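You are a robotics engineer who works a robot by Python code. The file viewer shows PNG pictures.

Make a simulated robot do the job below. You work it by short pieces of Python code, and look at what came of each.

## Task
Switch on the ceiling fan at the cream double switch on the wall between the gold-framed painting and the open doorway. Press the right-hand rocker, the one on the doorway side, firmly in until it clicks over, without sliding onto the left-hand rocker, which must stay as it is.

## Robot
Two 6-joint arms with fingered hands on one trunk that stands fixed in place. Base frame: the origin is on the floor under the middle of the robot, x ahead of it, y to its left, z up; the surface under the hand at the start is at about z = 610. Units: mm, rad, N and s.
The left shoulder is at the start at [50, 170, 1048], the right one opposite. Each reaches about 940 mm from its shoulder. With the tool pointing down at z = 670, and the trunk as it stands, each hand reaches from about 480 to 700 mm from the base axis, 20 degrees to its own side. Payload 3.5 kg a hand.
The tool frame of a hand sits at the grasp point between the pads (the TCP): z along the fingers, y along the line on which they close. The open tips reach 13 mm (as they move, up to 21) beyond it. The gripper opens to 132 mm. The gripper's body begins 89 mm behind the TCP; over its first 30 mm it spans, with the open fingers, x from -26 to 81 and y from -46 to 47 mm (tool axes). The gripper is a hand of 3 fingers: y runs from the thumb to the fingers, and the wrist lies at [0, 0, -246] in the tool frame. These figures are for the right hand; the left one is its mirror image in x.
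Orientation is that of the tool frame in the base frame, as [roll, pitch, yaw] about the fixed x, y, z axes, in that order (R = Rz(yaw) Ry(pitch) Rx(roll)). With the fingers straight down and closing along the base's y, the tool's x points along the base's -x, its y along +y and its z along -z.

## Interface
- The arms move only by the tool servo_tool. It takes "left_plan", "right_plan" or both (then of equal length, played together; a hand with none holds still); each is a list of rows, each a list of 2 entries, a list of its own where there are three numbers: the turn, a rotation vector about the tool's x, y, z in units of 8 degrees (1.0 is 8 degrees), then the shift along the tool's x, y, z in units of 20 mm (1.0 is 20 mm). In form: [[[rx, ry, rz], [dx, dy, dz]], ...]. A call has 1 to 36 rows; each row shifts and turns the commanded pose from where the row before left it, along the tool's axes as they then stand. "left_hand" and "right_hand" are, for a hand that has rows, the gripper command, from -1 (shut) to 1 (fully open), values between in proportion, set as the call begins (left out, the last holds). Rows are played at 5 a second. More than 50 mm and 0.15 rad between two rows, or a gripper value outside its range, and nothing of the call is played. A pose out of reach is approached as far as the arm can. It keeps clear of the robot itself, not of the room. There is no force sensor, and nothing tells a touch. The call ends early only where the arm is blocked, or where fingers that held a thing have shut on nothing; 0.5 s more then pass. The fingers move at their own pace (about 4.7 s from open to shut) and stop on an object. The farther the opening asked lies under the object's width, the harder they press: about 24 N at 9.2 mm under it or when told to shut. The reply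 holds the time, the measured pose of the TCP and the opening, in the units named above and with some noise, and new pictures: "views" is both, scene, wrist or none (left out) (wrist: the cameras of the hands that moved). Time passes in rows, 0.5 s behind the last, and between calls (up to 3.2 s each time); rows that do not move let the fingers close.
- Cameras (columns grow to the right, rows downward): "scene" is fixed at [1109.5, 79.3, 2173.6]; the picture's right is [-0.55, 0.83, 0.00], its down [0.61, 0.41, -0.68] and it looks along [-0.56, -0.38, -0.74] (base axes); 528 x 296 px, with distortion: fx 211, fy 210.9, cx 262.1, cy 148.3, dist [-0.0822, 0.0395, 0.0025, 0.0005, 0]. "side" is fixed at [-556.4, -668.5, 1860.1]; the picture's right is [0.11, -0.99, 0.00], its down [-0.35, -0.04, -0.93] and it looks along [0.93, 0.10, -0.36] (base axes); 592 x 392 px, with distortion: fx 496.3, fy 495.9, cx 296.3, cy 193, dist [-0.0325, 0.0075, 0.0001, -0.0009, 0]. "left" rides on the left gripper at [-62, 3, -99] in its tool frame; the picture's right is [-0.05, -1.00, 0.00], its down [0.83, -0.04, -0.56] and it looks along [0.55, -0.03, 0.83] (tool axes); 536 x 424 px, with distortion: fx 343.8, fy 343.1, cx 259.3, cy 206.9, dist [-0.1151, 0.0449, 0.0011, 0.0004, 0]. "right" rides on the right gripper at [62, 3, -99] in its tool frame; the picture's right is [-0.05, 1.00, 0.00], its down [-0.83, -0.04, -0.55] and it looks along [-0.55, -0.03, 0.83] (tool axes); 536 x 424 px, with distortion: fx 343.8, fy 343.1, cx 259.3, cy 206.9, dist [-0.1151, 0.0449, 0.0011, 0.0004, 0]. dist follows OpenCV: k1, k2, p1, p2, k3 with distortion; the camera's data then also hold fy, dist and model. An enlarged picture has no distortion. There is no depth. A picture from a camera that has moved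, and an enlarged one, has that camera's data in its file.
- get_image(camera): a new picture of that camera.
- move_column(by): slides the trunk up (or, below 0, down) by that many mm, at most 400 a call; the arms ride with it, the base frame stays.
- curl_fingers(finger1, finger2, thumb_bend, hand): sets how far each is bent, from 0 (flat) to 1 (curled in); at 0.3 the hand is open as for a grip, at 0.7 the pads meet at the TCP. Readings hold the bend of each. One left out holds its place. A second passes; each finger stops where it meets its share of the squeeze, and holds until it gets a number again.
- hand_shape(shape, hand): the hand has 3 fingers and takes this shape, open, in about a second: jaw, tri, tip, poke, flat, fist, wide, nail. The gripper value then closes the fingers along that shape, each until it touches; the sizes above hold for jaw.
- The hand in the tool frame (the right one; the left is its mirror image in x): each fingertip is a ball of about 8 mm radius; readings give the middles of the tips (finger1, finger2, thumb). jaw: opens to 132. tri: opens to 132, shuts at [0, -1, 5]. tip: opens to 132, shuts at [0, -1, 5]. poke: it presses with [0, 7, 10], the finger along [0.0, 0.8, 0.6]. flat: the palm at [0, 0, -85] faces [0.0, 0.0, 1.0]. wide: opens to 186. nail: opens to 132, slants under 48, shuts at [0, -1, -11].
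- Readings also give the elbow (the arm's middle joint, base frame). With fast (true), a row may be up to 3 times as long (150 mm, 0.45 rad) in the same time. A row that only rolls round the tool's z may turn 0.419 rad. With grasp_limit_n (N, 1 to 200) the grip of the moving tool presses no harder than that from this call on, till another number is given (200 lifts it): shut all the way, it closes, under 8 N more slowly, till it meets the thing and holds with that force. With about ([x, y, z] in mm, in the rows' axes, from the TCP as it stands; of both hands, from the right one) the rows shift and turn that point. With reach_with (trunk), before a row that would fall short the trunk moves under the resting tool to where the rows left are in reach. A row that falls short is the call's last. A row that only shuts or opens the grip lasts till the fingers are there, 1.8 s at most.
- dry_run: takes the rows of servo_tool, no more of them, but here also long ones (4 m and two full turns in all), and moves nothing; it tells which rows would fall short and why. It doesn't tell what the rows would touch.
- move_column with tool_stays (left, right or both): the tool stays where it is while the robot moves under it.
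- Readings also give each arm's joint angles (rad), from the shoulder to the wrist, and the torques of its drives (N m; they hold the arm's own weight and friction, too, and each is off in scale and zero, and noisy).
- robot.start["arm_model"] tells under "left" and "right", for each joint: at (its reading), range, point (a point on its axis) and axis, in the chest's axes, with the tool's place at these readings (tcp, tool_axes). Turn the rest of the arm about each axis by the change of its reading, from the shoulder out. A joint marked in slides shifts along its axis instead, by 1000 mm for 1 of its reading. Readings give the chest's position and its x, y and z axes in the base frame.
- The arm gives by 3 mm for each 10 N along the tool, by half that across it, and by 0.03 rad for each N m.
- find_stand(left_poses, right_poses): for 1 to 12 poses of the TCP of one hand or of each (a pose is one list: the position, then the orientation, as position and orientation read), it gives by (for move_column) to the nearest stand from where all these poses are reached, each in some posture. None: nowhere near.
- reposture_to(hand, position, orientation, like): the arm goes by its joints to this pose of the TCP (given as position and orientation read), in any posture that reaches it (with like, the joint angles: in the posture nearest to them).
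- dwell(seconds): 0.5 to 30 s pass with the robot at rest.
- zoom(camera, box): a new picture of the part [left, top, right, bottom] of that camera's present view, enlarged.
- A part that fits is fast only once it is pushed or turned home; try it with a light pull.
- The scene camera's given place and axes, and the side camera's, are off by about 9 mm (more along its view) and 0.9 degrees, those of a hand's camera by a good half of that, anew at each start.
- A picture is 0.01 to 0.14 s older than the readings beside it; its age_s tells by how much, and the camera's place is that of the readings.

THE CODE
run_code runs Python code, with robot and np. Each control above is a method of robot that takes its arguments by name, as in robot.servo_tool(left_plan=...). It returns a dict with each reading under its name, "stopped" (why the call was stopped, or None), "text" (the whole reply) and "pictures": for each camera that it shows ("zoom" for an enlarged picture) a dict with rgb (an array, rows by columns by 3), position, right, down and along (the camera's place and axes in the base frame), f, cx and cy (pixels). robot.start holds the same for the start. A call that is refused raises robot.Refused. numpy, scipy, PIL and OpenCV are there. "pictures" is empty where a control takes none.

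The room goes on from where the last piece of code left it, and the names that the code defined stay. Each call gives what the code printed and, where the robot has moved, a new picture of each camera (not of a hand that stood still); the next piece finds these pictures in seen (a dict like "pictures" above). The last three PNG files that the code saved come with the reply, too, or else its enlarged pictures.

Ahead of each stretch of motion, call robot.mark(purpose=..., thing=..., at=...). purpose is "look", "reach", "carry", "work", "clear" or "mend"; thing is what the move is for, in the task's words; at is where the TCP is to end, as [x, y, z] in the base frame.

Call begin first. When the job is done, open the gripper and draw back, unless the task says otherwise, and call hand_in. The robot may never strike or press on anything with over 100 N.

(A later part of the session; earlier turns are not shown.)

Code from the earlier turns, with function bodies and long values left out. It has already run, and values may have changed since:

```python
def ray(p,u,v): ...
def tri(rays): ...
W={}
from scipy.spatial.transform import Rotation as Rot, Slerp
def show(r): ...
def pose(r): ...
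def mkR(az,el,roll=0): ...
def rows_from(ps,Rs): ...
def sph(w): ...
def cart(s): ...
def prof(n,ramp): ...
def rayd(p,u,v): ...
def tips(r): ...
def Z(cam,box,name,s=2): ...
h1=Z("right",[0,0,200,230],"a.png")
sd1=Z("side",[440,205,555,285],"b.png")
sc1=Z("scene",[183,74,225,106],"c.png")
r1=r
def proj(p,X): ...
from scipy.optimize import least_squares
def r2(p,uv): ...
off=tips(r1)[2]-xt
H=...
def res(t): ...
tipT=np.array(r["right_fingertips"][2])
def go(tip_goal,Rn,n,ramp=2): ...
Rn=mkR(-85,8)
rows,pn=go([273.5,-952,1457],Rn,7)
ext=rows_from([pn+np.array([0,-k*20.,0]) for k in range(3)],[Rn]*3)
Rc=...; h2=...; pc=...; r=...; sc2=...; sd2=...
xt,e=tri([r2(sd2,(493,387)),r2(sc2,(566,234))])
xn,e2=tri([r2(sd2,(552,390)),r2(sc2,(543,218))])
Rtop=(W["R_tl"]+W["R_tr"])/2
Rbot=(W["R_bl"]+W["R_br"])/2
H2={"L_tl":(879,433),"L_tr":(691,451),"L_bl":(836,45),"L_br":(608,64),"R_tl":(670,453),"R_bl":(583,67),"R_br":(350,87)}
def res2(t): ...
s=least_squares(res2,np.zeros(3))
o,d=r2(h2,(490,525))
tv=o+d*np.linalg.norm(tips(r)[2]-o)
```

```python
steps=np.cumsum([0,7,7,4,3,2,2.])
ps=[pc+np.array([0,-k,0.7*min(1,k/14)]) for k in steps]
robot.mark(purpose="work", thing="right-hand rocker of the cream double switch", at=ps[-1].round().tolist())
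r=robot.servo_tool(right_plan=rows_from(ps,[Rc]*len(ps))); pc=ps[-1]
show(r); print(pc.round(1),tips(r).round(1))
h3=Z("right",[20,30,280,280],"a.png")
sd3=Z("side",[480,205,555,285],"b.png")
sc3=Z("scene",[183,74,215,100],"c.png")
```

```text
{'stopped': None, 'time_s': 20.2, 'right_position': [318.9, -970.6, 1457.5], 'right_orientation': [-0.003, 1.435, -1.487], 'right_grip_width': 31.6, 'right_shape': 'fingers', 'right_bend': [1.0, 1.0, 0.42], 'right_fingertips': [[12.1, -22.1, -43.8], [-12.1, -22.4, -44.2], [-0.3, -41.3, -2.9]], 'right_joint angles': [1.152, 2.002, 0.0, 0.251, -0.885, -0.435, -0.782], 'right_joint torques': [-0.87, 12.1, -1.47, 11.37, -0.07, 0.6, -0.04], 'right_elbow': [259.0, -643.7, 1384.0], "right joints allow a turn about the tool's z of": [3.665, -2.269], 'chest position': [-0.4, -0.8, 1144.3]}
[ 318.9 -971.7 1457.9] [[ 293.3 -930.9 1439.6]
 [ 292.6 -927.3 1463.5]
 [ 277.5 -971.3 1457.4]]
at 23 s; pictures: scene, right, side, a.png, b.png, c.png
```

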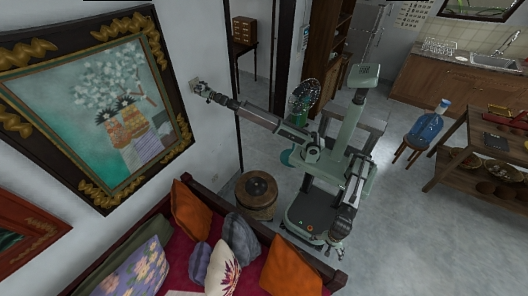

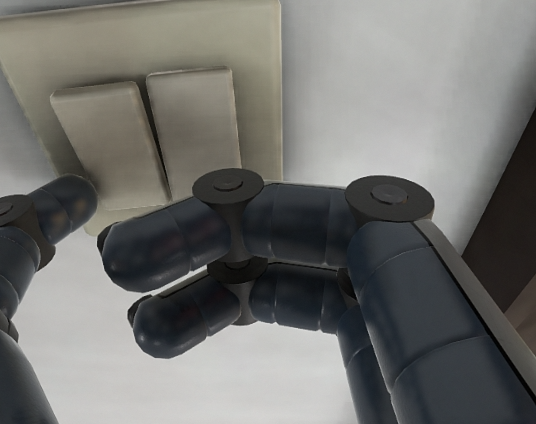

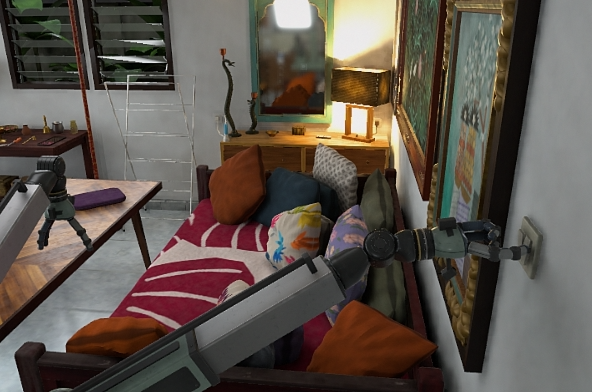

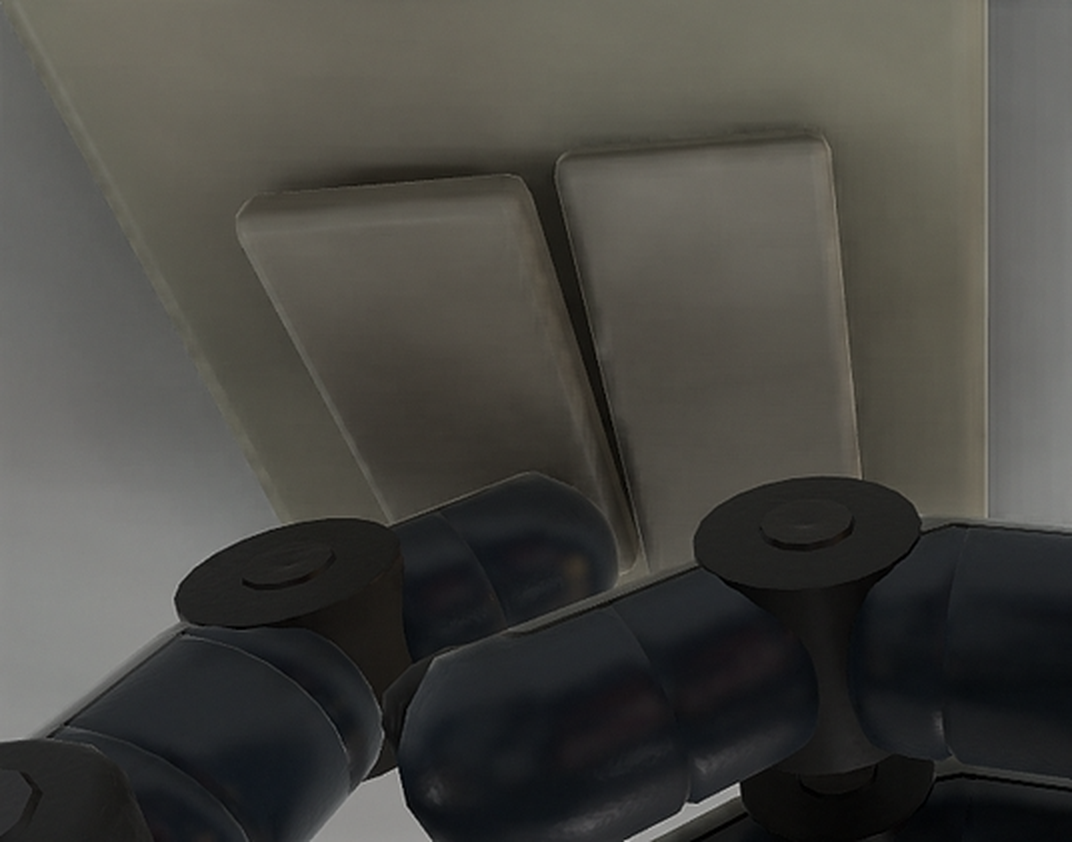

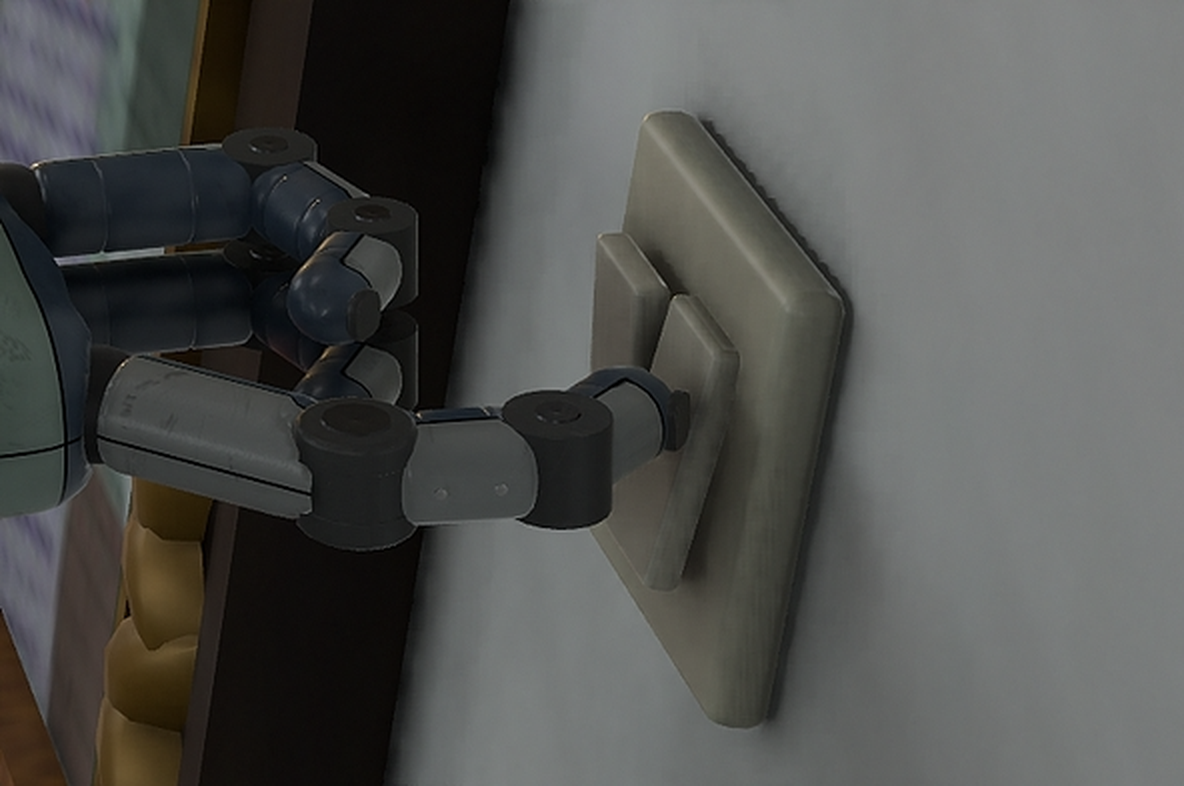

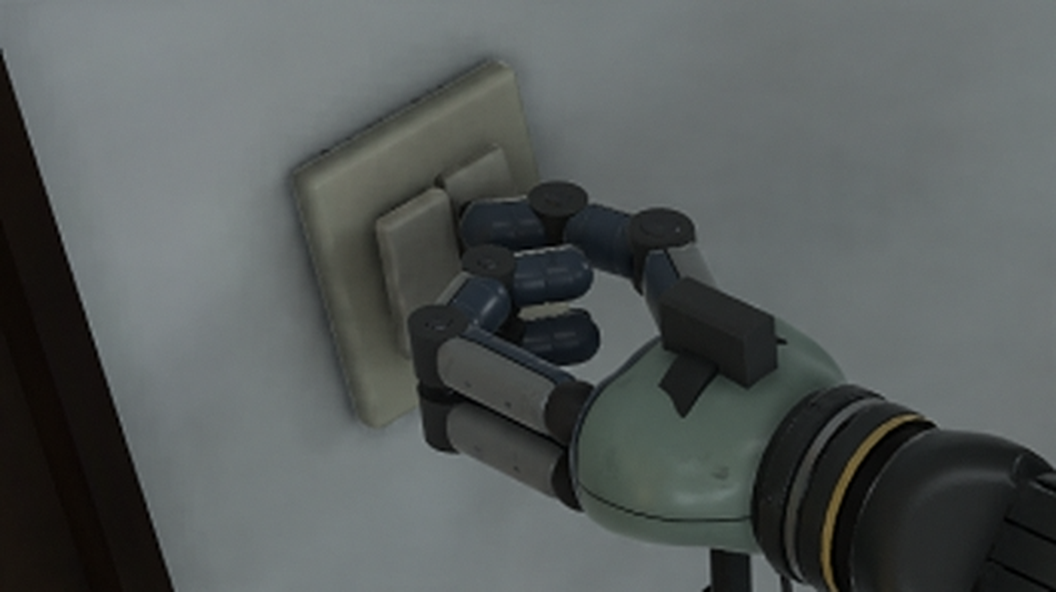

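```python
ps=[pc+np.array([0,k,0.]) for k in np.cumsum([0,10,18,22,20])]
ps2=[ps[-1]+np.array([0,k,-0.3*k]) for k in np.cumsum([0,16,20,20,18,14,8,4])]
robot.mark(purpose="clear", thing="right-hand rocker of the cream double switch", at=ps2[-1].round().tolist())
r=robot.servo_tool(right_plan=rows_from(ps,[Rc]*len(ps))); show(r)
if r["stopped"] is None and r["right_position"][1]>-910:
    r=robot.servo_tool(right_plan=rows_from(ps2,[Rc]*len(ps2)), right_hand=1); pc=ps2[-1]; show(r)
sd4=Z("side",[480,205,555,285],"b.png")
sc4=Z("scene",[183,74,207,96],"c.png")
```

```text
{'stopped': None, 'time_s': 24.8, 'right_position': [319.9, -901.8, 1457.8], 'right_orientation': [-0.003, 1.435, -1.485], 'right_grip_width': 39.4, 'right_shape': 'fingers', 'right_bend': [1.0, 1.0, 0.38], 'right_fingertips': [[12.1, -22.1, -43.8], [-12.1, -22.4, -44.2], [0.0, -52.2, 0.1]], 'right_joint angles': [1.1, 2.044, 0.0, 0.194, -0.897, -0.496, -0.792], 'right_joint torques': [-1.77, 11.28, -1.48, 10.21, -0.27, 0.44, -0.06], 'right_elbow': [256.4, -577.0, 1380.4], "right joints allow a turn about the tool's z of": [3.665, -2.094], 'chest position': [-0.3, -0.9, 1144.3]}
{'stopped': None, 'time_s': 26.9, 'right_position': [320.3, -799.3, 1428.2], 'right_orientation': [-0.001, 1.43, -1.485], 'right_grip_width': 131.8, 'right_shape': 'jaw', 'right_bend': [0.3, 0.3, 0.29], 'right_fingertips': [[11.8, 74.1, 5.1], [-11.9, 74.6, 5.0], [-0.4, -74.8, 4.0]], 'right_joint angles': [1.0, 2.07, 0.0, 0.103, -0.995, -0.581, -0.733], 'right_joint torques': [-1.88, 8.6, -1.46, 10.98, -0.44, 0.37, 0.02], 'right_elbow': [250.4, -482.8, 1348.6], "right joints allow a turn about the tool's z of": [3.665, -2.269], 'chest position': [-0.3, -0.8, 1144.3]}
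at 28 s; pictures: scene, right, side, b.png, c.png
```

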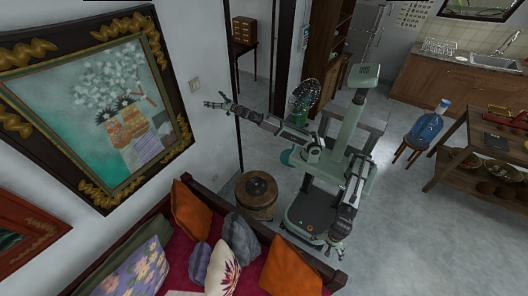

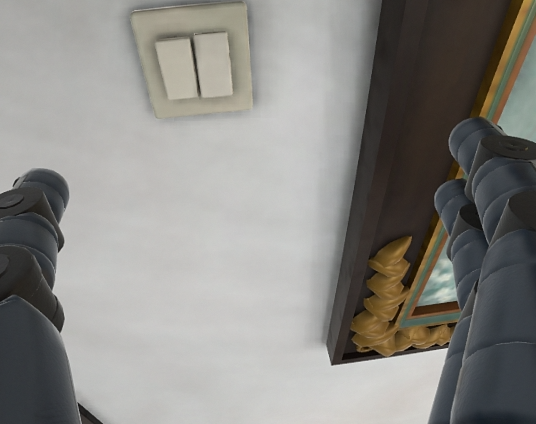

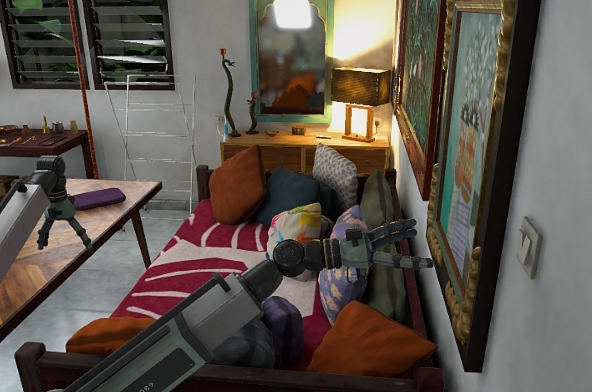

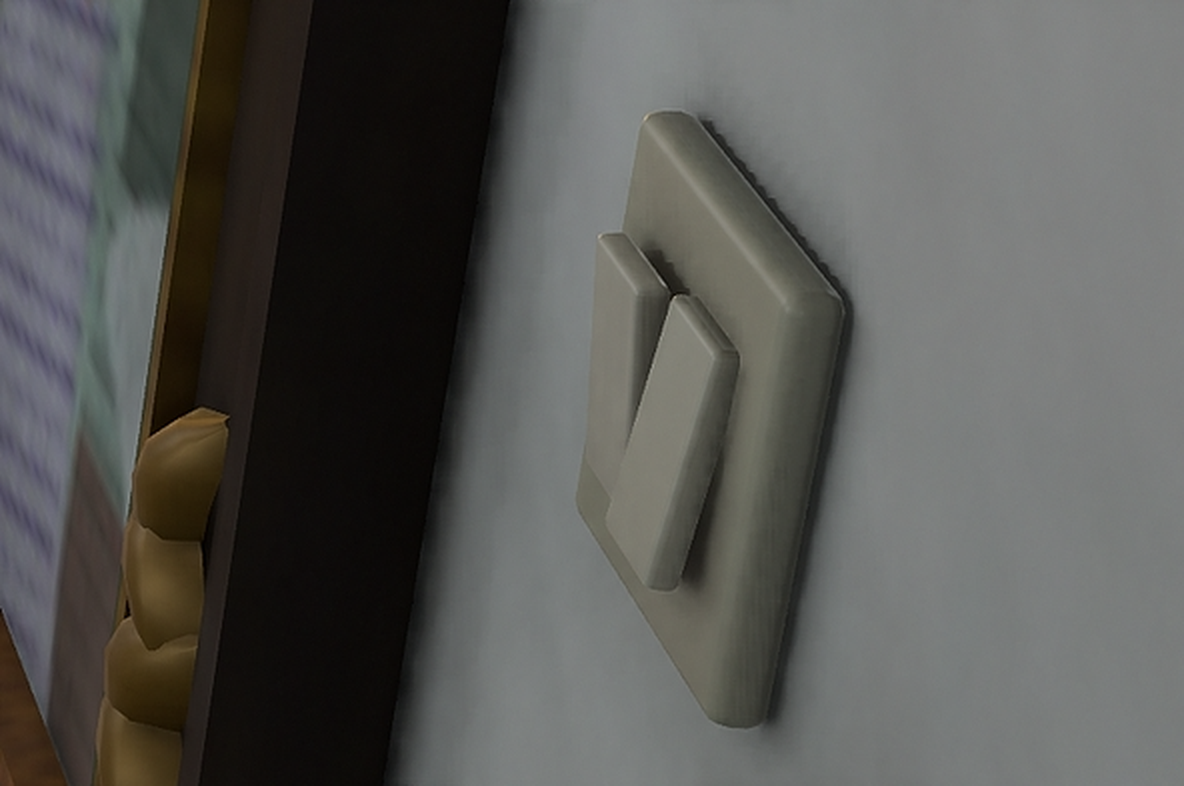

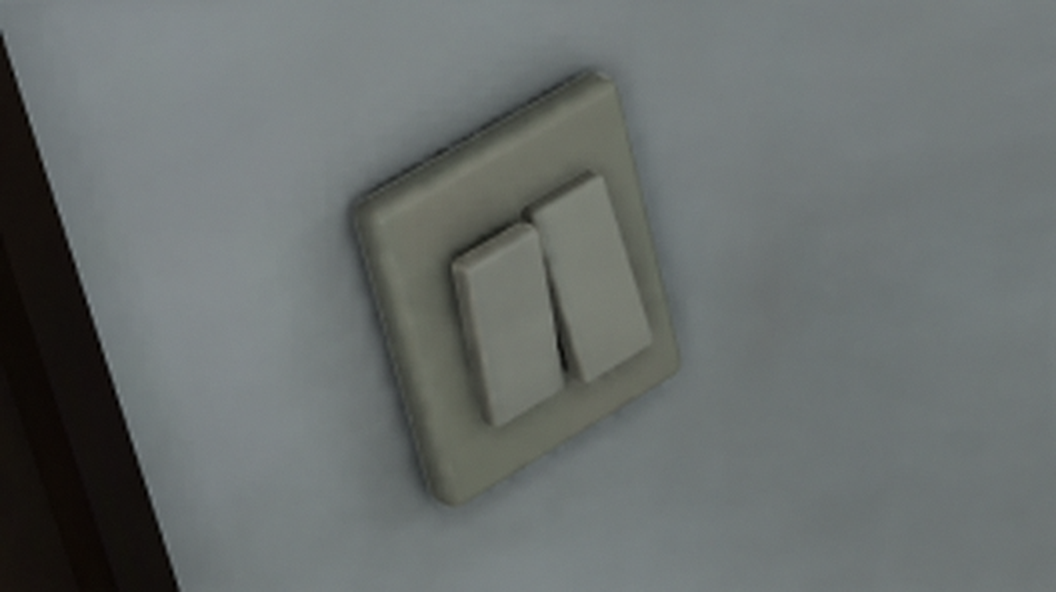

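Request:
hand_in()

```text
Handed in.
```

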